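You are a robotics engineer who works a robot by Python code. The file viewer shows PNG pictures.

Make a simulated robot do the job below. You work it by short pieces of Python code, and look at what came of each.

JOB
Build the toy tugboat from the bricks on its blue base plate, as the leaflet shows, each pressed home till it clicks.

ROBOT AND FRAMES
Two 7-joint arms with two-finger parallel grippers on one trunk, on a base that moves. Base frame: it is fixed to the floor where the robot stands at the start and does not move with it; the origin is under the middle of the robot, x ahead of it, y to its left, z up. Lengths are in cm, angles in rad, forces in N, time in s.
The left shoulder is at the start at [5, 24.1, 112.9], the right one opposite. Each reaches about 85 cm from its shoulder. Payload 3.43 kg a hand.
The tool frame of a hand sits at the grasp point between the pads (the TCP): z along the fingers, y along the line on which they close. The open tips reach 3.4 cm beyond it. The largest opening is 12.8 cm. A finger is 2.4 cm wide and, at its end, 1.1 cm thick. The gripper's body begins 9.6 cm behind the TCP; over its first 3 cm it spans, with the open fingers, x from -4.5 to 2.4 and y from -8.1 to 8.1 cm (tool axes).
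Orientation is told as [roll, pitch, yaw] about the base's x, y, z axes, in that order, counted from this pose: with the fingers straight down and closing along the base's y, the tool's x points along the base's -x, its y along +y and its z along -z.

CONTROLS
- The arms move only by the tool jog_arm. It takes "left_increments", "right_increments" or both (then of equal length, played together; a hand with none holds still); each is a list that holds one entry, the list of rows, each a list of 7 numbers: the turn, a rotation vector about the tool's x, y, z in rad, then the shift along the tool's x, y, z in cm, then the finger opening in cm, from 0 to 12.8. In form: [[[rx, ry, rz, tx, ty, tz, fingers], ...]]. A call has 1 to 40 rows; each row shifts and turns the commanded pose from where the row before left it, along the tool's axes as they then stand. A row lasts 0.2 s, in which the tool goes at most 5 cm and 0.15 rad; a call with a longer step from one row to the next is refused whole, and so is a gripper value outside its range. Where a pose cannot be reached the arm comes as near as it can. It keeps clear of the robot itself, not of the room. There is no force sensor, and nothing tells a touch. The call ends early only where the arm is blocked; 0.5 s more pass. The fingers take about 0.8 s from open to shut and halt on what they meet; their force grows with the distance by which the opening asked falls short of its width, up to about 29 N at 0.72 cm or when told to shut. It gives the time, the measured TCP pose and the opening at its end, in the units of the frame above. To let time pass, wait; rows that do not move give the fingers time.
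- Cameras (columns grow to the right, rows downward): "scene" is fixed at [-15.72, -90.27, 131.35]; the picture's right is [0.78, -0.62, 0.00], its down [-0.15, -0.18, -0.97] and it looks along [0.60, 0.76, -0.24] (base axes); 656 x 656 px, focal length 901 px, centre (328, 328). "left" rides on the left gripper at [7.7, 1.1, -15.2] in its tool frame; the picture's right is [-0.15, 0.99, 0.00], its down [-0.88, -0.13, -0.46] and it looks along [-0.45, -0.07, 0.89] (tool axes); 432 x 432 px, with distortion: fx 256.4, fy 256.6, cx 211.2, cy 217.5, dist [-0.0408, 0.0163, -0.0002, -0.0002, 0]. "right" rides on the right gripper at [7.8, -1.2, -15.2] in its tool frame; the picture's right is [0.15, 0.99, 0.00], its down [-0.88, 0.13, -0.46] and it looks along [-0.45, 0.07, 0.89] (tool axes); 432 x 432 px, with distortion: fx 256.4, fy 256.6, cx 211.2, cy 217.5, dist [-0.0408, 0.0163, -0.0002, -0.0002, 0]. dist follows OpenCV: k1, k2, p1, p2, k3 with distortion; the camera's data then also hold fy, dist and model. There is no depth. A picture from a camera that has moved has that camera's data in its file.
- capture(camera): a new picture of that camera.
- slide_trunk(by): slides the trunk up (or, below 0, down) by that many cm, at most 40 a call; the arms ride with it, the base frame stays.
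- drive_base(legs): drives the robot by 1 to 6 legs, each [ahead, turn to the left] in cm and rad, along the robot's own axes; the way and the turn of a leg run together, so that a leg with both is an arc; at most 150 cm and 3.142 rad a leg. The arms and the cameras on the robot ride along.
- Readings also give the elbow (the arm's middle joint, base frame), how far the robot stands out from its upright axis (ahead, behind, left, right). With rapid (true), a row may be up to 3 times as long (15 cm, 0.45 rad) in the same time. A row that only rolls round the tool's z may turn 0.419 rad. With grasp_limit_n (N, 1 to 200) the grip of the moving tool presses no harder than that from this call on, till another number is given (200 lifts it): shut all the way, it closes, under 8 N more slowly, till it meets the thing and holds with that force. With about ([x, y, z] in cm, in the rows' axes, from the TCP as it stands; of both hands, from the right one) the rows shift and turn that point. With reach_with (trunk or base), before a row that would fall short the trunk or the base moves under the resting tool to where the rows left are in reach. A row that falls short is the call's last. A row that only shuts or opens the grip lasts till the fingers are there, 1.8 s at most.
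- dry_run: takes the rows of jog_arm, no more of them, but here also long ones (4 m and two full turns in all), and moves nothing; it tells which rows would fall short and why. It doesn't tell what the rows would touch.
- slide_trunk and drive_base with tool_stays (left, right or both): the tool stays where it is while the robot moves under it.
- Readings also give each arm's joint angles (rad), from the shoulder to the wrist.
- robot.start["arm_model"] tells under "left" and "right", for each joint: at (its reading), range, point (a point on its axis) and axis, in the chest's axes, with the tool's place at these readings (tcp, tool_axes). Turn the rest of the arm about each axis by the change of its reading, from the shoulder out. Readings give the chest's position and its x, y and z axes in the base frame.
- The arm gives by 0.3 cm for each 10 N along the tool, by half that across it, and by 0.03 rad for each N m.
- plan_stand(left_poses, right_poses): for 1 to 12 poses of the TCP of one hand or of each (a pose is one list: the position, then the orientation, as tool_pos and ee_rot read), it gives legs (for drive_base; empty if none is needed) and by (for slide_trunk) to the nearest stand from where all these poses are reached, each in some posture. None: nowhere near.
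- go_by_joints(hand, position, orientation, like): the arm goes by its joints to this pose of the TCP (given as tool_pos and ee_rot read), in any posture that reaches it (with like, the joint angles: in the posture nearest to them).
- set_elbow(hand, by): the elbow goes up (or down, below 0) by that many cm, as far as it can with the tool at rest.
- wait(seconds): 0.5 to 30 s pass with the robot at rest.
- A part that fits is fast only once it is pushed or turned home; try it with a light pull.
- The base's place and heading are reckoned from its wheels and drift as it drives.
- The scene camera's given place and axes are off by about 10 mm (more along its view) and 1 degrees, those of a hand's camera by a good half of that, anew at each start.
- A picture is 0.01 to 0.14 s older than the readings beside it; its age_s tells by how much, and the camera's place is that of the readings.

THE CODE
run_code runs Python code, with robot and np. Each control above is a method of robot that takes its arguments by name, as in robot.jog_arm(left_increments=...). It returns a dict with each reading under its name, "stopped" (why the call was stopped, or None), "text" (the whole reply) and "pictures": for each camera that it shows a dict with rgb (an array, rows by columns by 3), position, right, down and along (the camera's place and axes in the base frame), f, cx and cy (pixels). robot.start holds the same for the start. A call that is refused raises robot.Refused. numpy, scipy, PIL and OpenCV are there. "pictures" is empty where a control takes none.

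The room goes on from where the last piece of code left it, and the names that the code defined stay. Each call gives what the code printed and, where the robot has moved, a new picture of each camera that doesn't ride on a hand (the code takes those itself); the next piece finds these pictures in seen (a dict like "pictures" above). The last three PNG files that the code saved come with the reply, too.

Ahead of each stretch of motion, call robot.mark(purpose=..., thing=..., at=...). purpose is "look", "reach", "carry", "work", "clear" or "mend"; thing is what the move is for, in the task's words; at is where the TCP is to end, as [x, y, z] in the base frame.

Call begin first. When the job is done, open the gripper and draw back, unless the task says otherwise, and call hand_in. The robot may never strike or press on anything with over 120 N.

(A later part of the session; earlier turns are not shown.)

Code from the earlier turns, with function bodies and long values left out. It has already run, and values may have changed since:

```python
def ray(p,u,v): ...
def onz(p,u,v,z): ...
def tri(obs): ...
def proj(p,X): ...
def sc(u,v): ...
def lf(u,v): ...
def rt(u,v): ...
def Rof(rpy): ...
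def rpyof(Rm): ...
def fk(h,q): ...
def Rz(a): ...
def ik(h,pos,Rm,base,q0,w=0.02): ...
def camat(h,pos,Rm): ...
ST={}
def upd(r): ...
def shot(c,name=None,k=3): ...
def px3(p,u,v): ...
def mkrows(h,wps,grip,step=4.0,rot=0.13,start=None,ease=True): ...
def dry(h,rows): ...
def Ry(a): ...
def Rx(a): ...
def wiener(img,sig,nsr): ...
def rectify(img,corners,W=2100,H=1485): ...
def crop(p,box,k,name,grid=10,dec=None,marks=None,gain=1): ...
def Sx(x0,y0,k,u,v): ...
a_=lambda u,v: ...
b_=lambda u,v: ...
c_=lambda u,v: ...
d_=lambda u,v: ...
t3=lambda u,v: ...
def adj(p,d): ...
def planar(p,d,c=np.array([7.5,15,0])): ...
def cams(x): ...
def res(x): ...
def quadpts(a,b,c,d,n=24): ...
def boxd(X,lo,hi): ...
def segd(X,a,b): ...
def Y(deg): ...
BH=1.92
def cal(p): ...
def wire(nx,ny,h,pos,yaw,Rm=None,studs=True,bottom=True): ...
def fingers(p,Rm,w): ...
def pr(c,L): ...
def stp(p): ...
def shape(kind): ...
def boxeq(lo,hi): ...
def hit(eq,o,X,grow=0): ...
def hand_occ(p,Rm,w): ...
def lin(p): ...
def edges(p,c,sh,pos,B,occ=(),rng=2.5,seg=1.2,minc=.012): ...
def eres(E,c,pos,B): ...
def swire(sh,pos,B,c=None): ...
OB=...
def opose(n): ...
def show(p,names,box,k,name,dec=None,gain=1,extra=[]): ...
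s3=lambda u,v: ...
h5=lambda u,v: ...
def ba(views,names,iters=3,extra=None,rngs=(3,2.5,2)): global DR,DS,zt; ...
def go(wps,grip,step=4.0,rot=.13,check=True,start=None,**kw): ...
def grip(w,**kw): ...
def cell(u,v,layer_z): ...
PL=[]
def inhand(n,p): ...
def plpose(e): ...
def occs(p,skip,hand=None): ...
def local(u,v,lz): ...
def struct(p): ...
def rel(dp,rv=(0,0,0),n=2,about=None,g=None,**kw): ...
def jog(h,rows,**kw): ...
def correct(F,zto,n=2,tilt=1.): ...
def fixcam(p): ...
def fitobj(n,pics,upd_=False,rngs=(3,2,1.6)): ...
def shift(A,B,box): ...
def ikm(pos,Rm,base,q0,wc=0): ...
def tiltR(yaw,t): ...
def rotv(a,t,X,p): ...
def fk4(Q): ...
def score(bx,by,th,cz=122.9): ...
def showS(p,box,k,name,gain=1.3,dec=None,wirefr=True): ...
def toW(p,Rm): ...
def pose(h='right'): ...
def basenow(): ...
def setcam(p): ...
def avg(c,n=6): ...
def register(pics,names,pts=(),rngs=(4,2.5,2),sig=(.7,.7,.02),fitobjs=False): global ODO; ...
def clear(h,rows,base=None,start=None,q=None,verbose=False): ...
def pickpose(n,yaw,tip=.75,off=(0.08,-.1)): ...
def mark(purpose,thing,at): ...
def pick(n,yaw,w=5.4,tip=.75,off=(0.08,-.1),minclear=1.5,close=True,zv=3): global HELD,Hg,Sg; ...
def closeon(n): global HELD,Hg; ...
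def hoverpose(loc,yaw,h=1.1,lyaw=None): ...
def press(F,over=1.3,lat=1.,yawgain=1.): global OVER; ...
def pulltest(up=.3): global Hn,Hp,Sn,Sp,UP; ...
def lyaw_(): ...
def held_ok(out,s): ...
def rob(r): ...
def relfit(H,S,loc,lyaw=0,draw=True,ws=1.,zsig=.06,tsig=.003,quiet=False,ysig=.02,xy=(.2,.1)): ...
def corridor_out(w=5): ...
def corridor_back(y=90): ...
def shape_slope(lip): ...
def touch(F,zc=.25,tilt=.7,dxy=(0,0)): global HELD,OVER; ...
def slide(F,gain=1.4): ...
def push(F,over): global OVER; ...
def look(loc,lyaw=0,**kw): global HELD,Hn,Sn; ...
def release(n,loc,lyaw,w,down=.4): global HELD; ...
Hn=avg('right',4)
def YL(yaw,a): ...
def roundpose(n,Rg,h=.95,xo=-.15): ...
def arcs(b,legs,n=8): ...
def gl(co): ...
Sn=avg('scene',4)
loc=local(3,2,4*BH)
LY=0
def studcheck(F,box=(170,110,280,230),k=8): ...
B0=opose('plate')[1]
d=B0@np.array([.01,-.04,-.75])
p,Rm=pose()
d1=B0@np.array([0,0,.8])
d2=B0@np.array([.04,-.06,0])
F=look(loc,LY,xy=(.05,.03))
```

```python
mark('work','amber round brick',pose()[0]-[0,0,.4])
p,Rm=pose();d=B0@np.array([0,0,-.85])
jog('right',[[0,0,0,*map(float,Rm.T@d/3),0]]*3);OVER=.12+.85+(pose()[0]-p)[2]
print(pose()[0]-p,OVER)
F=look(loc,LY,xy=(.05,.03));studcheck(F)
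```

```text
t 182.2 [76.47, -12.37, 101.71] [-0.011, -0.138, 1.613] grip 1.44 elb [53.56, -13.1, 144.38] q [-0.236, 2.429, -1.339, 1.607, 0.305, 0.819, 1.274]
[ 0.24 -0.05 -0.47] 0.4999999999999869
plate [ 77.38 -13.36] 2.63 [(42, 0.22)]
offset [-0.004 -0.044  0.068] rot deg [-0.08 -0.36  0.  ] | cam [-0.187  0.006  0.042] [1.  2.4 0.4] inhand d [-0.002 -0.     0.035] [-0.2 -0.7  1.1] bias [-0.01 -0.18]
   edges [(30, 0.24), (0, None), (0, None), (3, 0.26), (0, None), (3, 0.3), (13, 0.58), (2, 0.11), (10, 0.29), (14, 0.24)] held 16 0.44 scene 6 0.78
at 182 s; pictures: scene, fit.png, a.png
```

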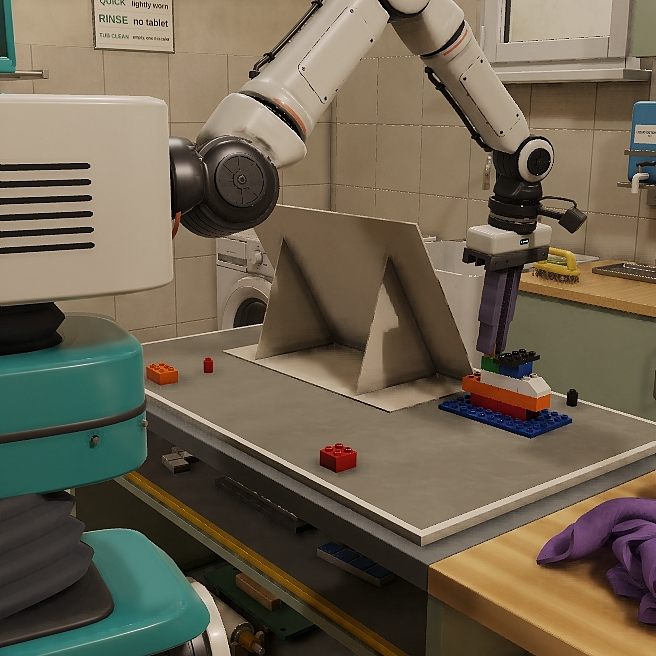

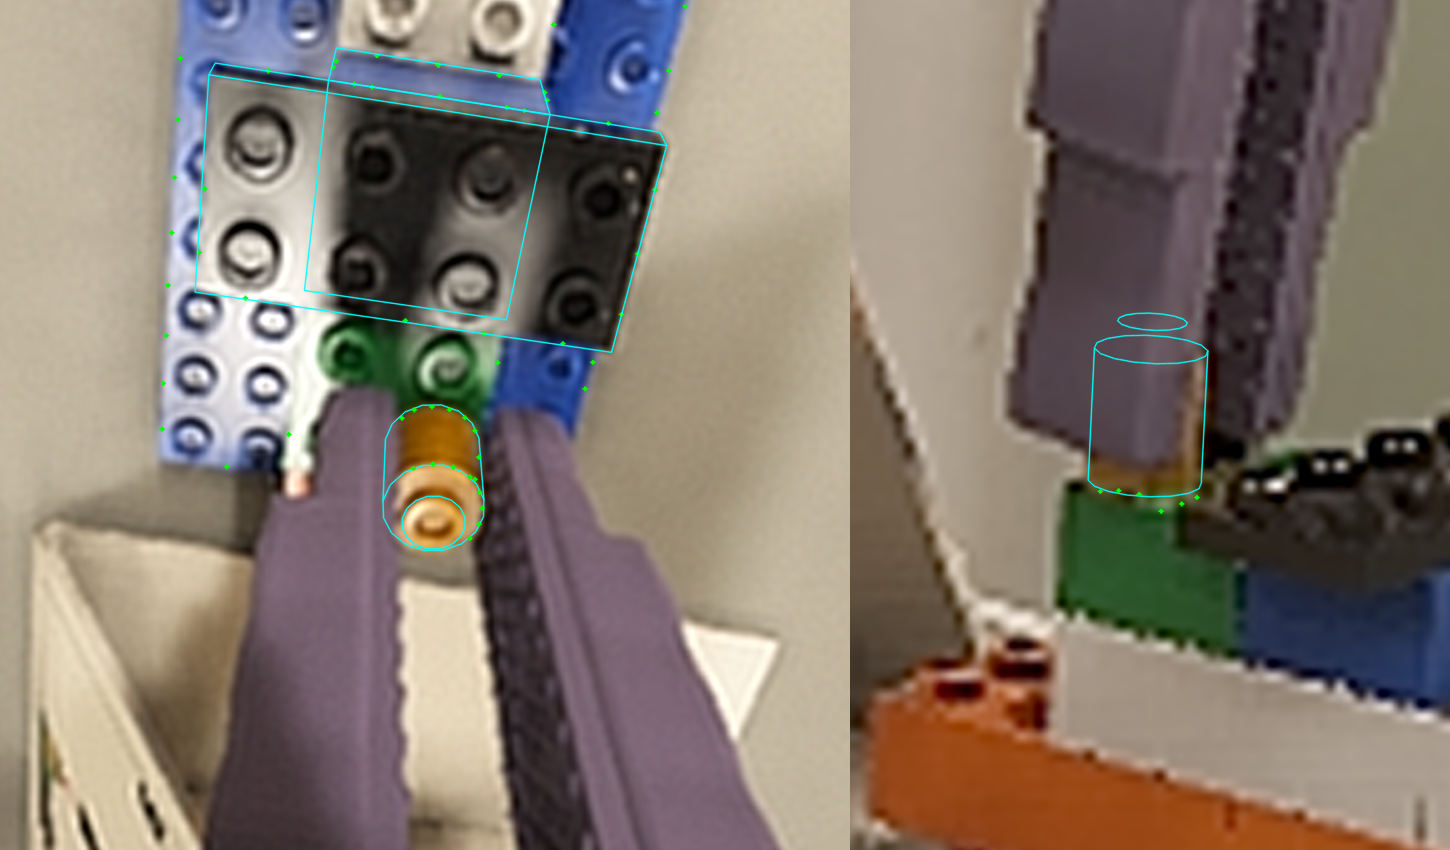

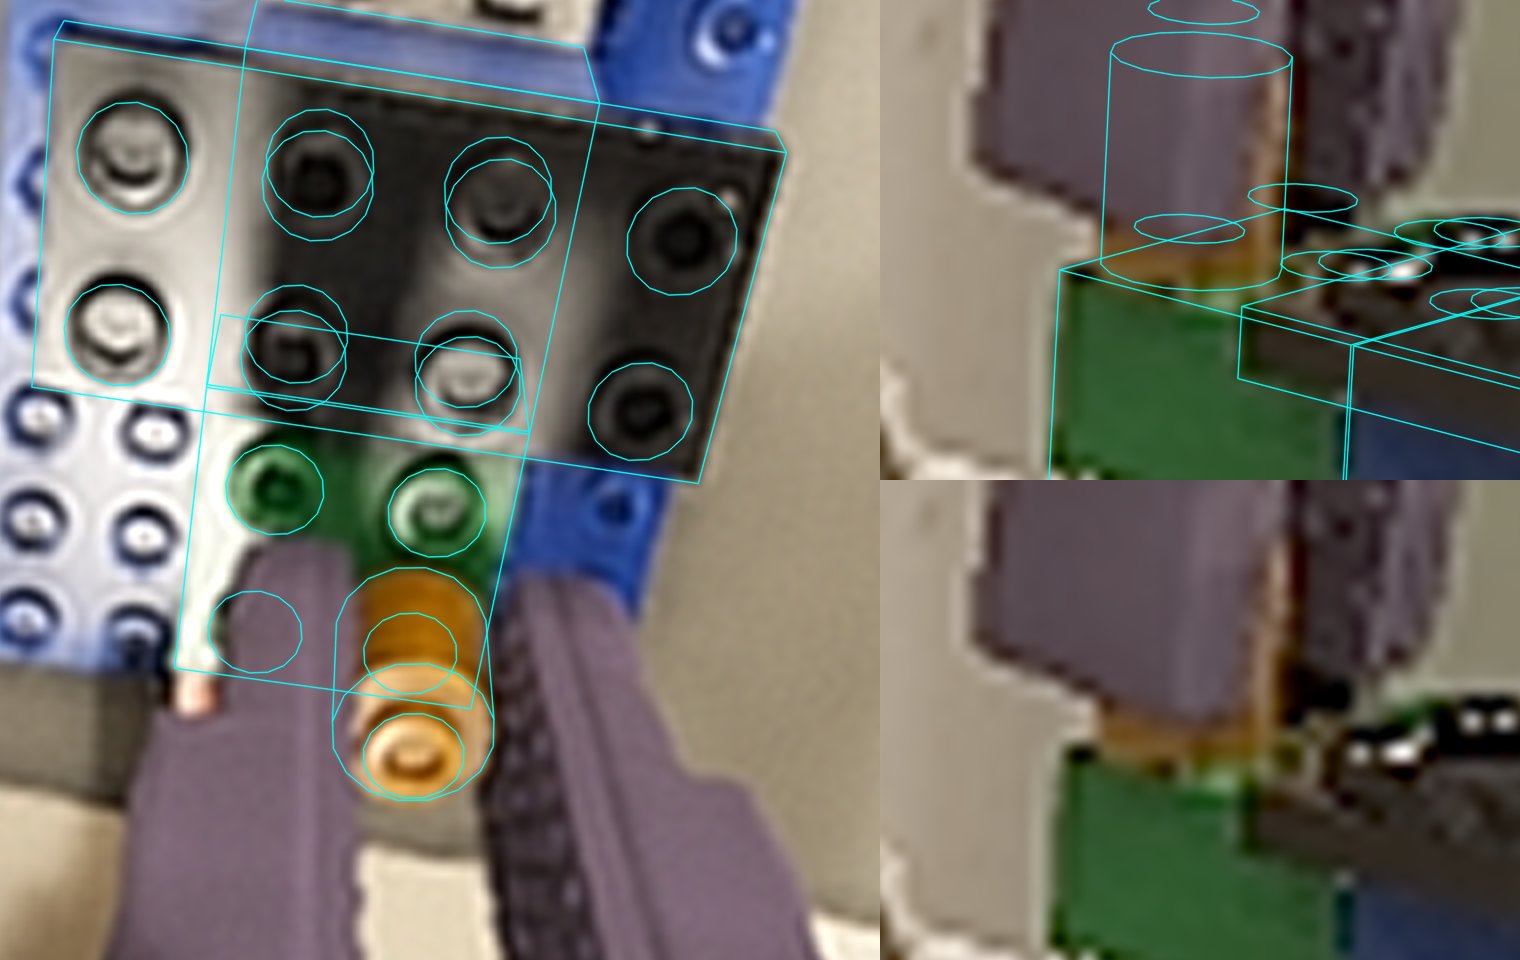

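```python
Fhome=F
mark('work','amber round brick',pose()[0]+[0,0,.2])
out,s=pulltest(.22);print(held_ok(out,s))
F=relfit(Hn,Sn,loc,LY,xy=(.05,.03),draw=False);studcheck(F)
```

```text
t 183.1 [76.31, -12.43, 101.91] [-0.009, -0.141, 1.61] grip 1.44 elb [53.33, -13.0, 144.37] q [-0.234, 2.436, -1.342, 1.607, 0.305, 0.829, 1.276]
hand rose 0.2 plate corners in scene px [(array([-0.77, -0.39], dtype=float32), 0.978), (array([-1.11, -0.22], dtype=float32), 0.969), (array([ 0.33, -0.55], dtype=float32), 0.943)]
plate in hand picture (array([-0.3 ,  0.67], dtype=float32), 0.982)
False
offset [ 0.009 -0.147  0.316] rot deg [-0.17 -0.31  0.  ] | cam [-0.119 -0.077  0.151] [-2.1  0.4  2. ] inhand d [-0.005 -0.001  0.03 ] [-0.1 -0.6  0.1] bias [ 0.2  -0.17]
   edges [(30, 0.42), (0, None), (0, None), (3, 0.16), (0, None), (3, 0.23), (12, 0.43), (3, 0.89), (10, 0.78), (16, 0.65)] held 16 0.44 scene 6 0.53
at 183 s; pictures: scene, a.png
```

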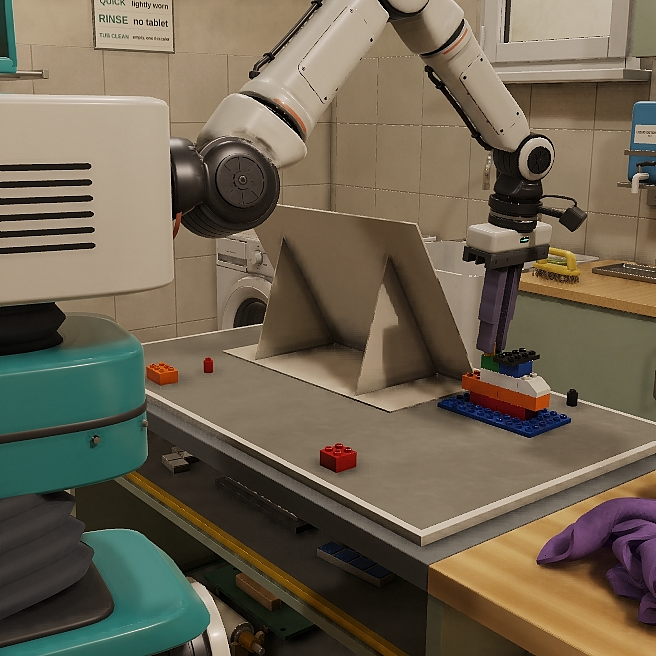

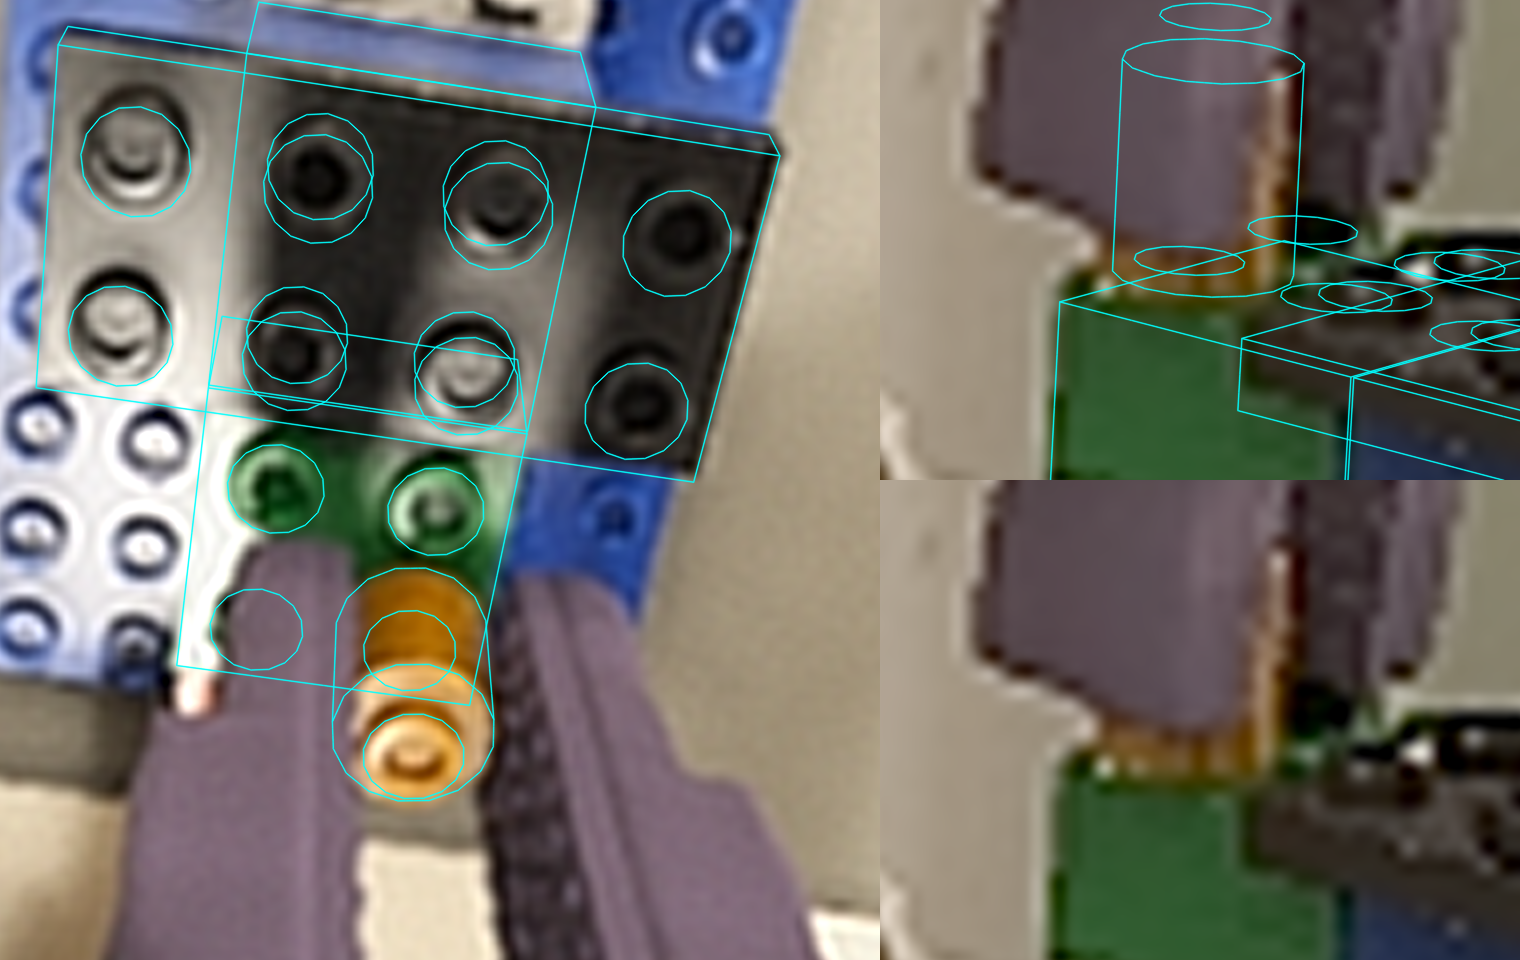

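```python
mark('work','amber round brick',pose()[0]-[0,0,.2])
p,Rm=pose();dn=Rm.T@[0,0,-1.]
jog('right',[[0,0,0,*map(float,dn*.35),0]]*2+[[0,0,0,0,0,0,0]]+[[0,0,0,*map(float,-dn*.42),0]])
F=look(loc,LY,xy=(.05,.03),draw=False)
mark('clear','amber round brick',pose()[0])
grip(3.4);PL.append((OB['brown'][0],loc,0));HELD=None
Hn=avg('right',5);Sn=avg('scene',4);fitobj('plate',[Sn],True)
crop(Hn,(170,110,280,230),8,'a',dec=(1,.01));showS(Sn,(450,325,550,400),10,'b')
```

```text
t 184.3 [76.55, -12.17, 101.69] [-0.009, -0.141, 1.61] grip 1.44 elb [53.61, -12.91, 144.59] q [-0.237, 2.431, -1.337, 1.604, 0.304, 0.826, 1.278]
plate [ 77.43 -13.3 ] 2.58 [(41, 0.16)]
offset [ 0.004 -0.056  0.11 ] rot deg [-0.06 -0.21  0.  ] | cam [-0.217 -0.072  0.163] [1.1 1.6 0.9] inhand d [ 0.003 -0.005  0.011] [-0.2 -0.6  0.7] bias [ 0.01 -0.17]
   edges [(30, 0.19), (0, None), (0, None), (3, 0.26), (0, None), (3, 0.33), (12, 0.57), (2, 0.03), (10, 0.27), (15, 0.34)] held 16 0.47 scene 6 0.35
t 185.1 [76.33, -12.23, 101.66] [-0.009, -0.14, 1.61] grip 3.41 elb [53.4, -13.13, 144.6] q [-0.234, 2.431, -1.339, 1.607, 0.304, 0.824, 1.276]
plate [ 77.4  -13.32] 2.65 [(42, 0.26)]
at 185 s; pictures: scene, a.png, b.png
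```

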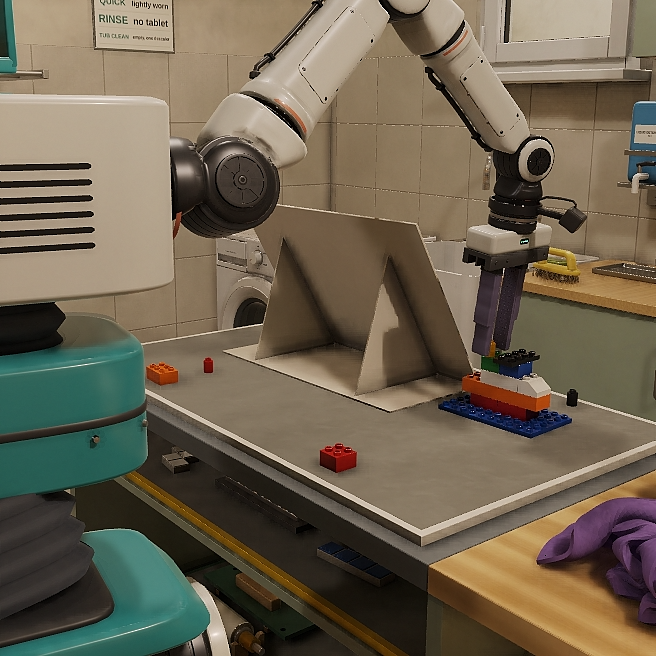

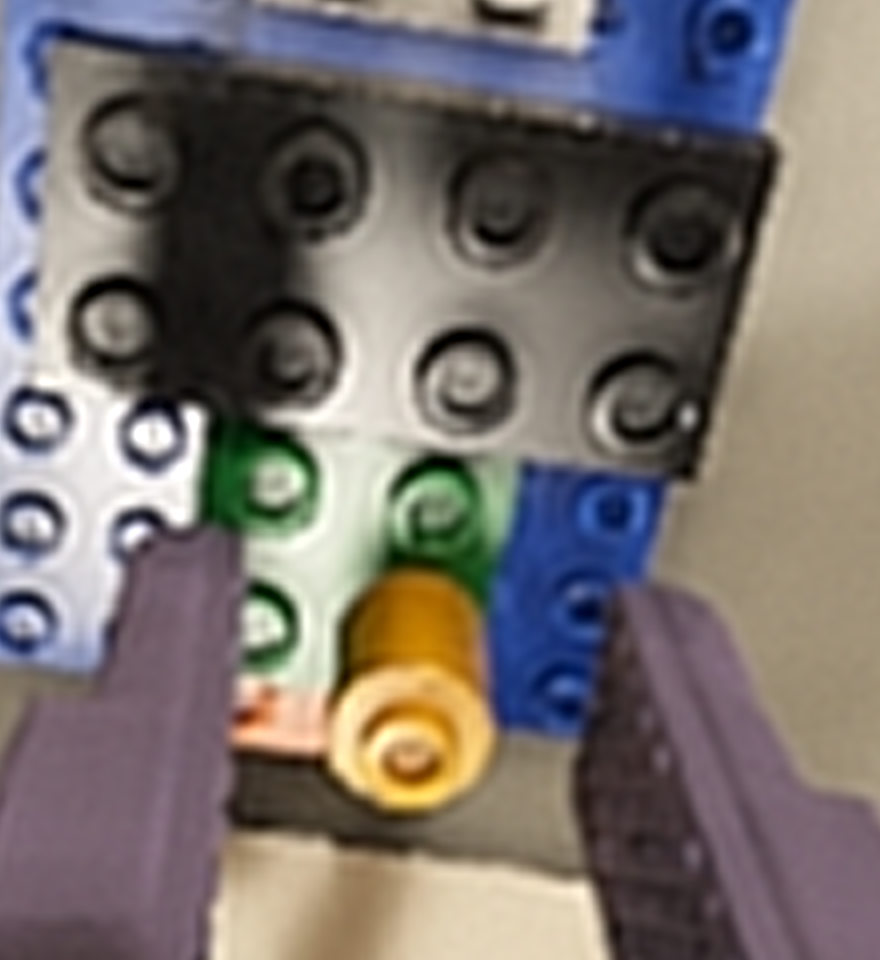

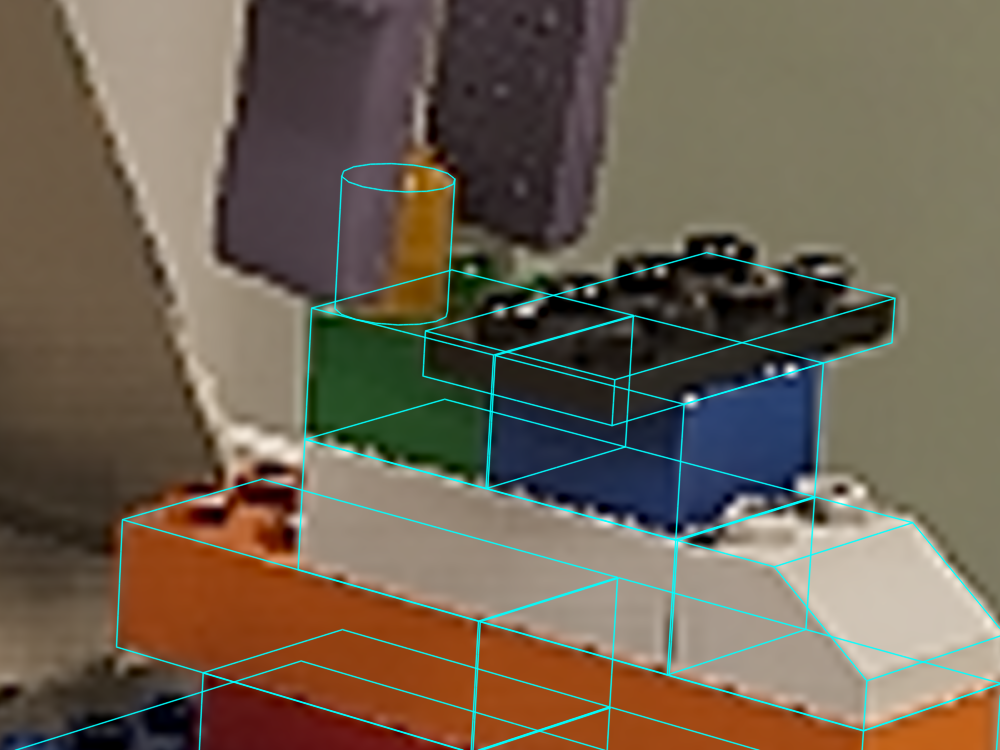

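```python
BIAS=np.array([-.15,-.06,.08])
p,Rm=pose();Rg=YL(85,8);pg=roundpose('blackr',Rg,h=.95,xo=-.1)-BIAS*[1,1,0];print(pg)
wps=[(p+[0,-.1,3.0],Rm,3.4,2),((81,-14,105),YL(90,8),3.6,3),((87.5,-17,101.5),Rg,3.8,3),(pg+[0,-.3,3.3],Rg,3.8,2.5)]
rows=mkrows('right',wps,3.8);print(len(rows),dry('right',mkrows('right',wps+[(pg,Rg,3.4,1.5)],3.8)));clear('right',rows,verbose=True)
mark('clear','amber round brick',wps[0][0])
mark('reach','black round brick',pg)
go(wps,3.8)
Ha=avg('right',4);fitobj('blackr',[Ha],True)
show(Ha,['blackr','plate'],(110,80,400,300),4,'a')
```

```text
[ 89.01 -16.91  93.31]
8 every row is in reach
[ 76.5 -11.6 104.1] [ 7.6  6.3 13.9  9.9 14.8 -0. ] [-0.22  2.48 -1.36  1.6   0.3   0.88  1.29] lim 2 0.08 elb [ 53. -12. 146.]
[ 77.1 -12.  104.8] [ 8.1  6.7 14.6 10.7 15.7 -0. ] [-0.22  2.48 -1.37  1.57  0.3   0.92  1.3 ] lim 2 0.09 elb [ 53. -12. 145.]
[ 80.3 -13.7 105. ] [ 9.8  8.8 17.4 13.8 17.9 -0. ] [-0.23  2.39 -1.4   1.39  0.3   1.01  1.31] lim 2 0.18 elb [ 55. -13. 144.]
[ 83.1 -15.  104.6] [11.2 10.9 19.6 16.3 18.8 -0. ] [-0.24  2.29 -1.42  1.23  0.3   1.07  1.34] lim 2 0.27 elb [ 56. -14. 141.]
[ 85.8 -16.4 103.1] [12.8 12.8 21.5 18.4 18.6 -0. ] [-0.26  2.17 -1.42  1.05  0.3   1.13  1.37] lim 2 0.39 elb [ 58. -15. 138.]
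[ 87.6 -17.  101.4] [13.5 13.6 22.4 19.3 17.7 -0. ] [-0.28  2.08 -1.4   0.92  0.3   1.16  1.41] lim 2 0.49 elb [ 60. -15. 136.]
[ 88.6 -17.2  99.3] [13.6 13.6 22.4 19.3 16.6 -0. ] [-0.31  2.   -1.36  0.84  0.28  1.16  1.42] lim 2 0.57 elb [ 61. -16. 133.]
[ 89.  -17.2  96.6] [13.5 13.2 21.9 18.7 15.4 -0. ] [-0.35  1.93 -1.3   0.79  0.26  1.14  1.43] lim 2 0.64 elb [ 61. -16. 131.]
clear fingers,body,cam,wrist,forearm,-ikerr [ 7.61  6.3  13.94  9.85 14.77 -0.  ] at [0 0 0 0 0 4] q_end [-0.35  1.93 -1.3   0.79  0.26  1.14  1.43] elb [ 61.18 -16.1  131.22]
t 187.2 [88.92, -17.93, 96.6] [0.003, -0.142, 1.483] grip 3.87 elb [61.05, -17.19, 130.88] q [-0.342, 1.915, -1.297, 0.768, 0.246, 1.147, 1.429]
   err [ 0.14  0.1  -0.01] [3. 3. 8.] mrad
blackr [ 89.08 -16.41] -15.69 [(23, 0.42)]
at 187 s; pictures: scene, a.png
```

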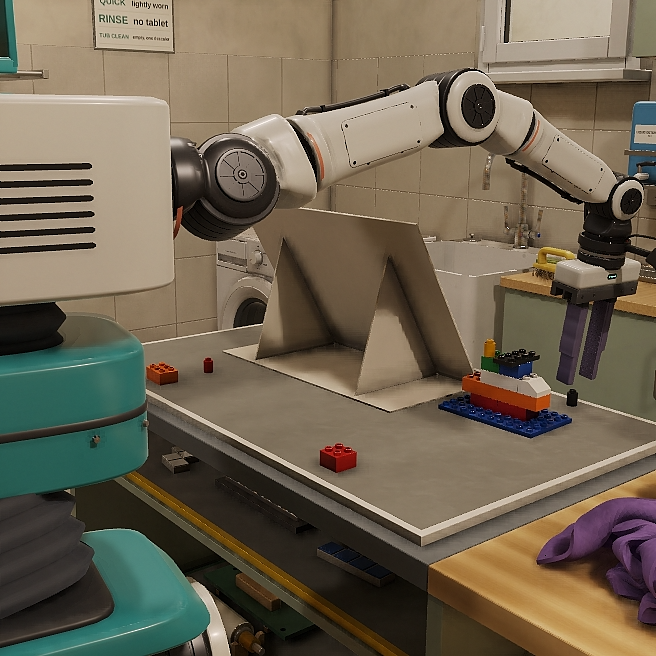

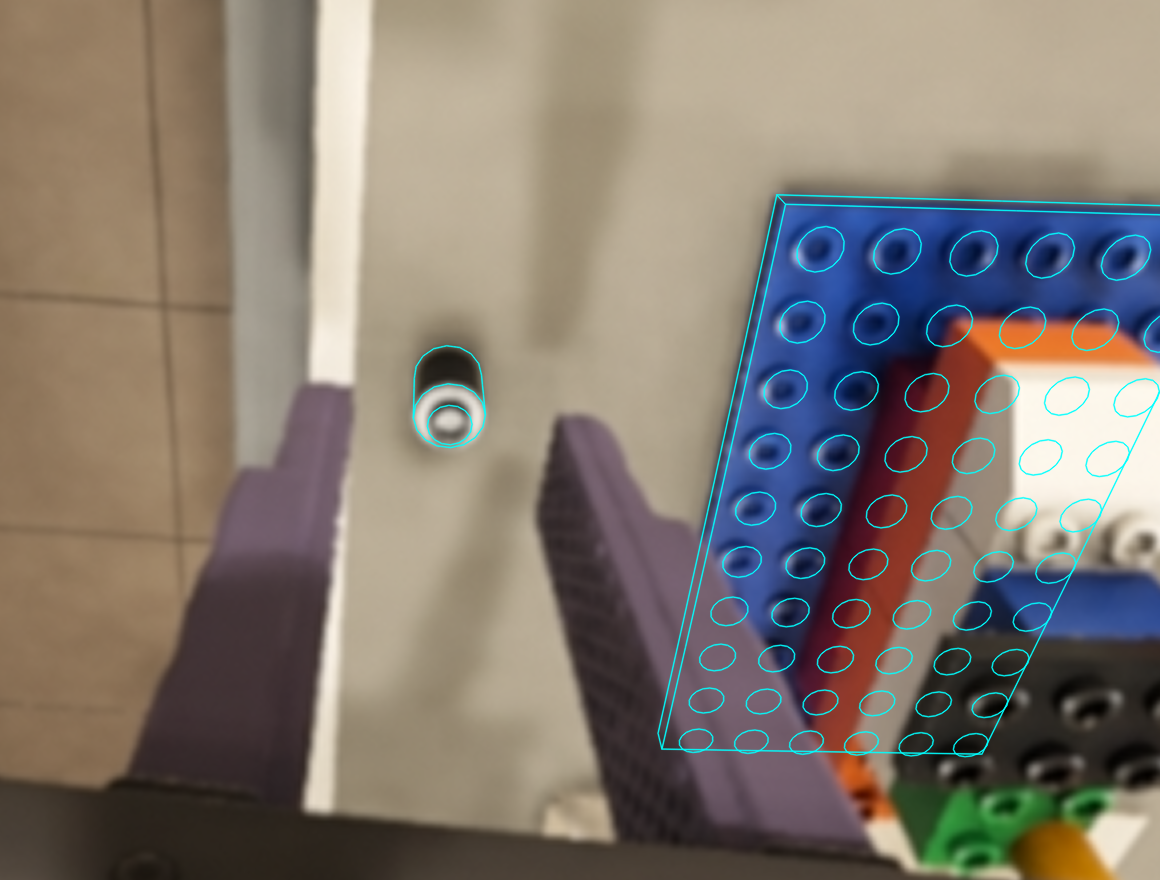

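```python
pg=roundpose('blackr',Rg,h=.95,xo=-.1);print(pg)
mark('reach','black round brick',pg)
go([(pg,Rg,3.2,1.5)],3.2)
Hg=avg('right',6);Sg=avg('scene',4);fitobj('blackr',[Hg],True)
pp,Rm=stp(Hg);print(Rm.T@(opose('blackr')[0]-pp))
show(Hg,['blackr'],(170,135,280,245),8,'a',gain=1.2)
```

```text
[ 88.94 -16.97  93.31]
t 188.2 [88.64, -17.75, 93.34] [0.001, -0.143, 1.47] grip 3.23 elb [61.27, -17.49, 129.28] q [-0.377, 1.859, -1.227, 0.768, 0.211, 1.086, 1.447]
   err [-0.07  0.03  0.03] [ 3.  1. -5.] mrad
blackr [ 89.06 -16.44] -1.25 [(20, 0.25)]
[ 0.06 -0.16  4.37]
at 188 s; pictures: scene, a.png
```

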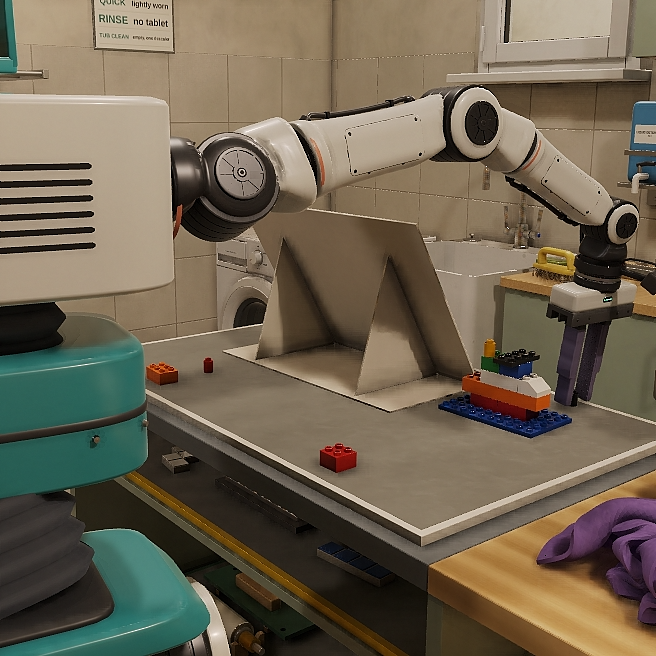

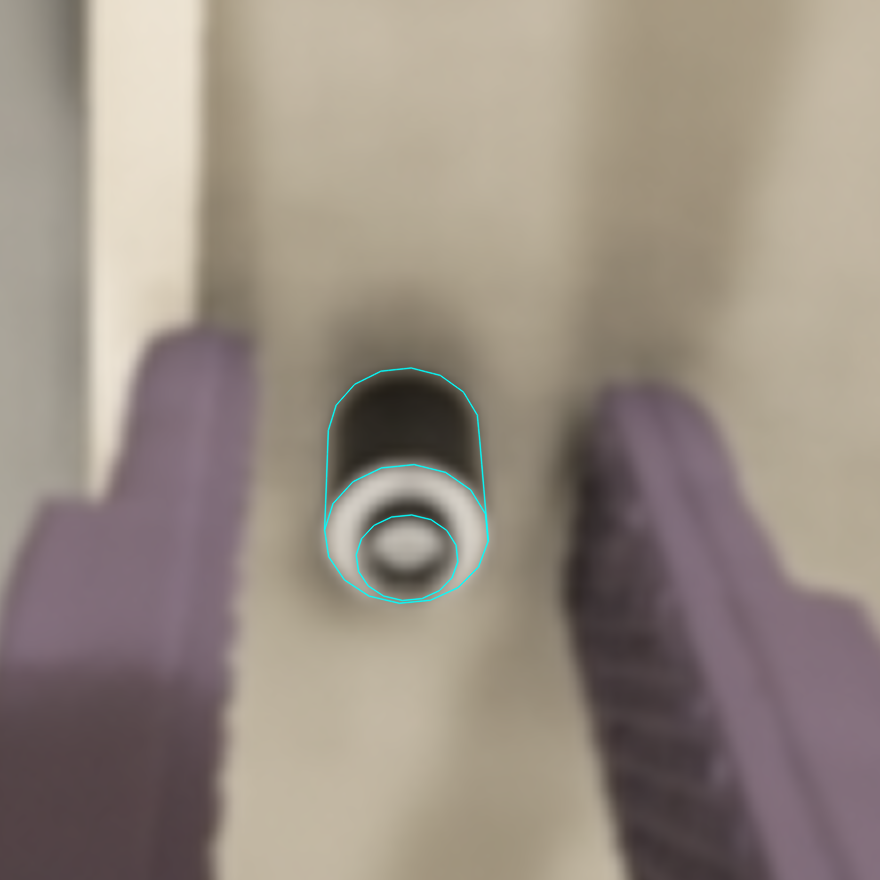

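```python
mark('reach','black round brick',pose()[0])
closeon('blackr')
Hc=avg('right',6);pp,Rm=stp(Hc)
crop(Hc,(170,135,280,245),8,'g',gain=1.3,marks=swire(HELD[0],pp+Rm@HELD[1],Rm@HELD[2],cal(Hc)))
assert 1.3<ST['right_grip_width']<1.6
P0,B0=opose('plate');loc=local(3,2,5*BH)
p,Rm=pose();Rh=Rz(np.radians(8))@Rm;ph=P0+B0@loc+[0,0,1.3]-Rh@HELD[1]-BIAS;print(ph)
wps=[(p+[-.1,0,3],Rm,0,2),((86.5,-16,102),Rm,0,3.5),((81,-13.3,105.6),Rz(np.radians(5))@Rm,0,3),(ph,Rh,0,2)]
rows=mkrows('right',wps,0);clear('right',rows)
mark('carry','black round brick',ph)
go(wps,0)
F=look(loc,LY,xy=(.05,.03));studcheck(F)
```

```text
blackr [ 89.06 -16.44] -14.27 [(21, 0.26)]
in hand before closing [ 0.05 -0.16  4.37]
t 188.9 [88.64, -17.72, 93.35] [-0.001, -0.142, 1.47] grip 1.41 elb [61.6, -17.07, 129.56] q [-0.377, 1.864, -1.227, 0.777, 0.211, 1.077, 1.447]
[ 76.57 -11.47 104.8 ]
clear fingers,body,cam,wrist,forearm,-ikerr [ 7.53  6.24 14.06 10.09 14.83 -0.  ] at [8 8 8 8 0 2] q_end [-0.2   2.49 -1.35  1.59  0.26  0.91  1.32] elb [ 52.41 -12.73 145.77]
t 191.2 [76.5, -12.25, 104.63] [0.005, -0.14, 1.611] grip 1.41 elb [52.3, -13.01, 145.33] q [-0.22, 2.482, -1.358, 1.574, 0.286, 0.918, 1.3]
   err [ 0.12 -0.06 -0.17] [-2.  6.  2.] mrad
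plate [ 77.4  -13.33] 2.64 [(41, 0.19)]
offset [ 0.059 -0.171  1.257] rot deg [0.   0.18 0.  ] | cam [-0.201 -0.126  0.134] [0.8 0.6 1.1] inhand d [-0.008 -0.005 -0.002] [ 0.2 -0.7 -1.3] bias [ 0.08 -0.23]
   edges [(32, 0.2), (0, None), (0, None), (3, 0.17), (1, 0.38), (3, 0.15), (13, 0.69), (4, 0.54), (10, 0.63), (15, 0.46), (12, 0.53)] held 16 0.49 scene 6 0.25
at 191 s; pictures: scene, g.png, fit.png, a.png
```

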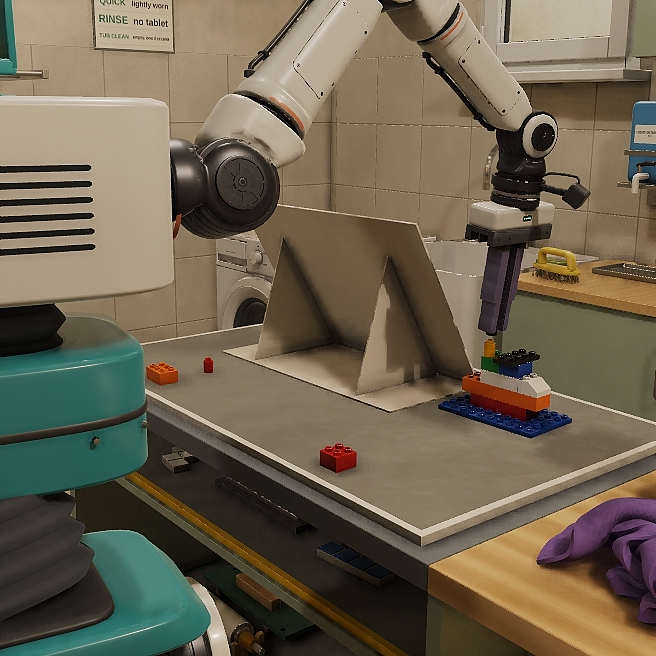

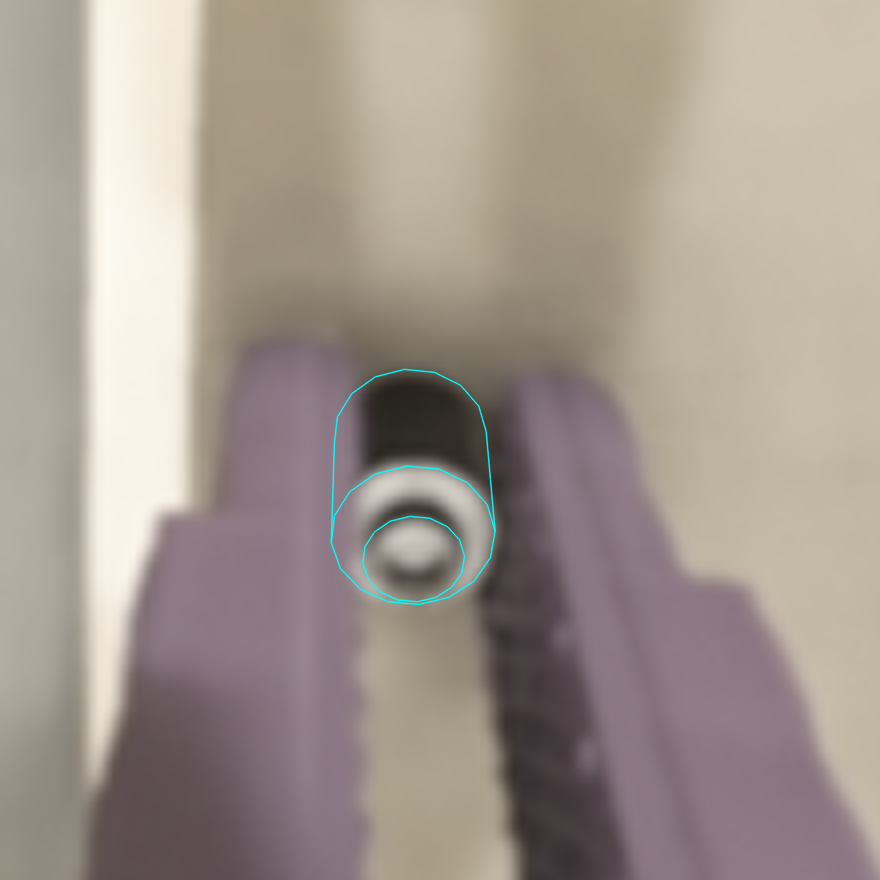

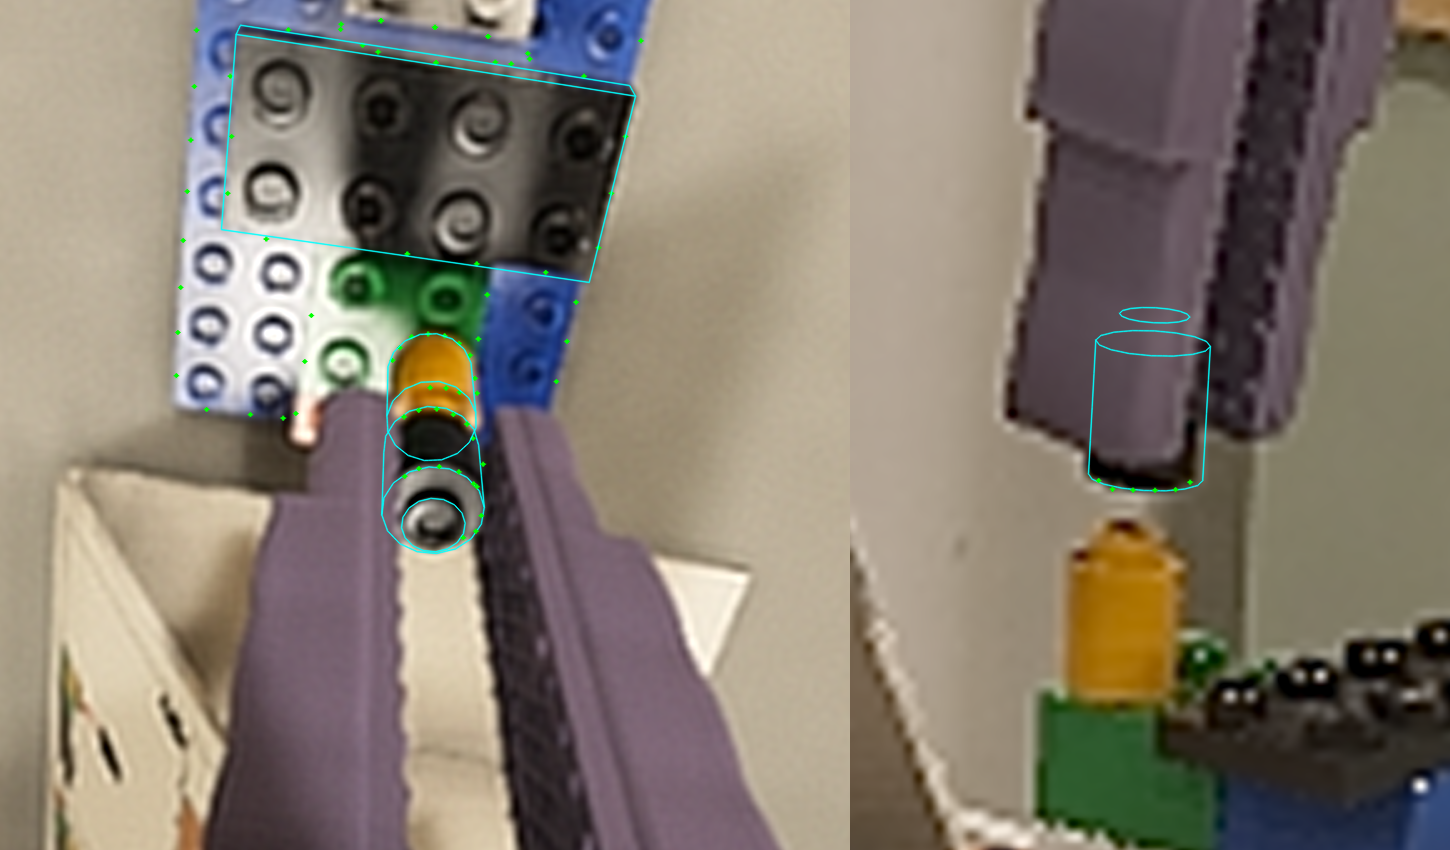

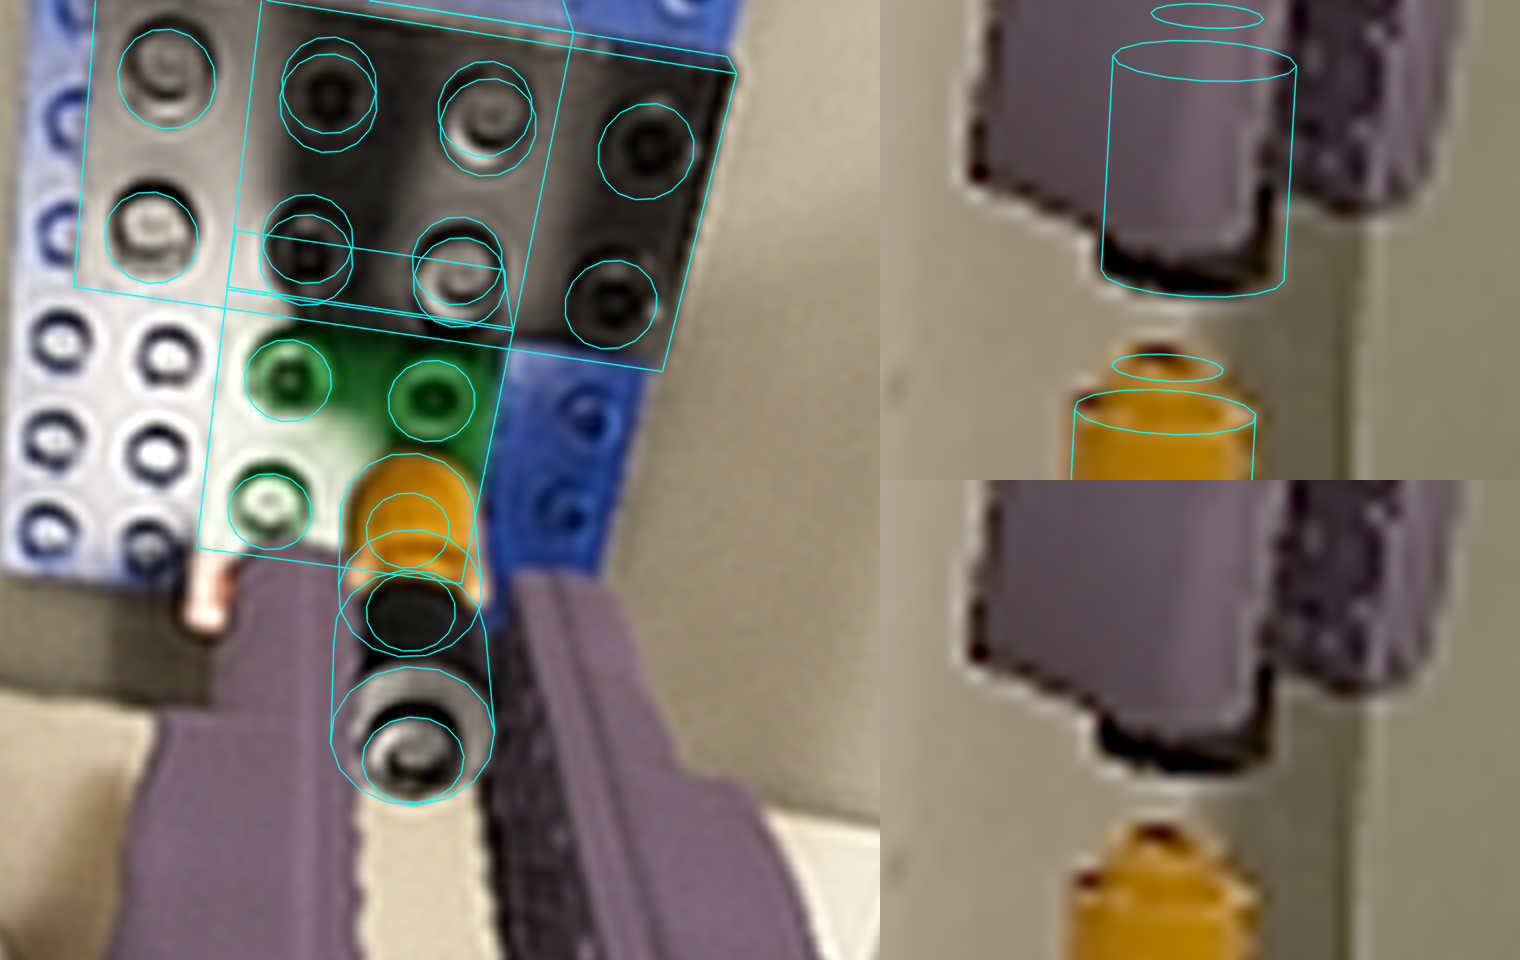

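```python
BIAS=F['x'][:3].copy()
mark('carry','black round brick',pose()[0]-[0,0,.85])
p_before=pose()[0]
touch(F,zc=.42,tilt=.5,dxy=(0,-.055))
print(pose()[0]-p_before)
F=look(loc,LY,xy=(.05,.03));studcheck(F)
def rayoff(F,z0=.4): return F['d'][0].round(3),(F['d'][1]+(F['d'][2]-z0)*.58).round(3)
print('at contact level',rayoff(F))
```

```text
t 192.2 [76.32, -12.16, 103.98] [-0.004, -0.135, 1.61] grip 1.41 elb [52.6, -12.81, 145.52] q [-0.229, 2.478, -1.347, 1.595, 0.288, 0.885, 1.3]
[-0.18  0.09 -0.65]
plate [ 77.4  -13.33] 2.68 [(41, 0.19)]
offset [-0.09  -0.057  0.504] rot deg [-0.25 -0.23  0.  ] | cam [-0.169 -0.099  0.129] [1.3 2.1 1.5] inhand d [ 0.014 -0.01  -0.013] [ 0.2 -0.3 -0.7] bias [ 0.16 -0.15]
   edges [(32, 0.37), (0, None), (0, None), (3, 0.23), (1, 0.39), (3, 0.15), (12, 0.5), (5, 0.95), (9, 0.79), (16, 0.52), (8, 0.42)] held 16 0.6 scene 6 0.22
at contact level (np.float64(-0.09), np.float64(0.003))
at 192 s; pictures: scene, fit.png, a.png
```

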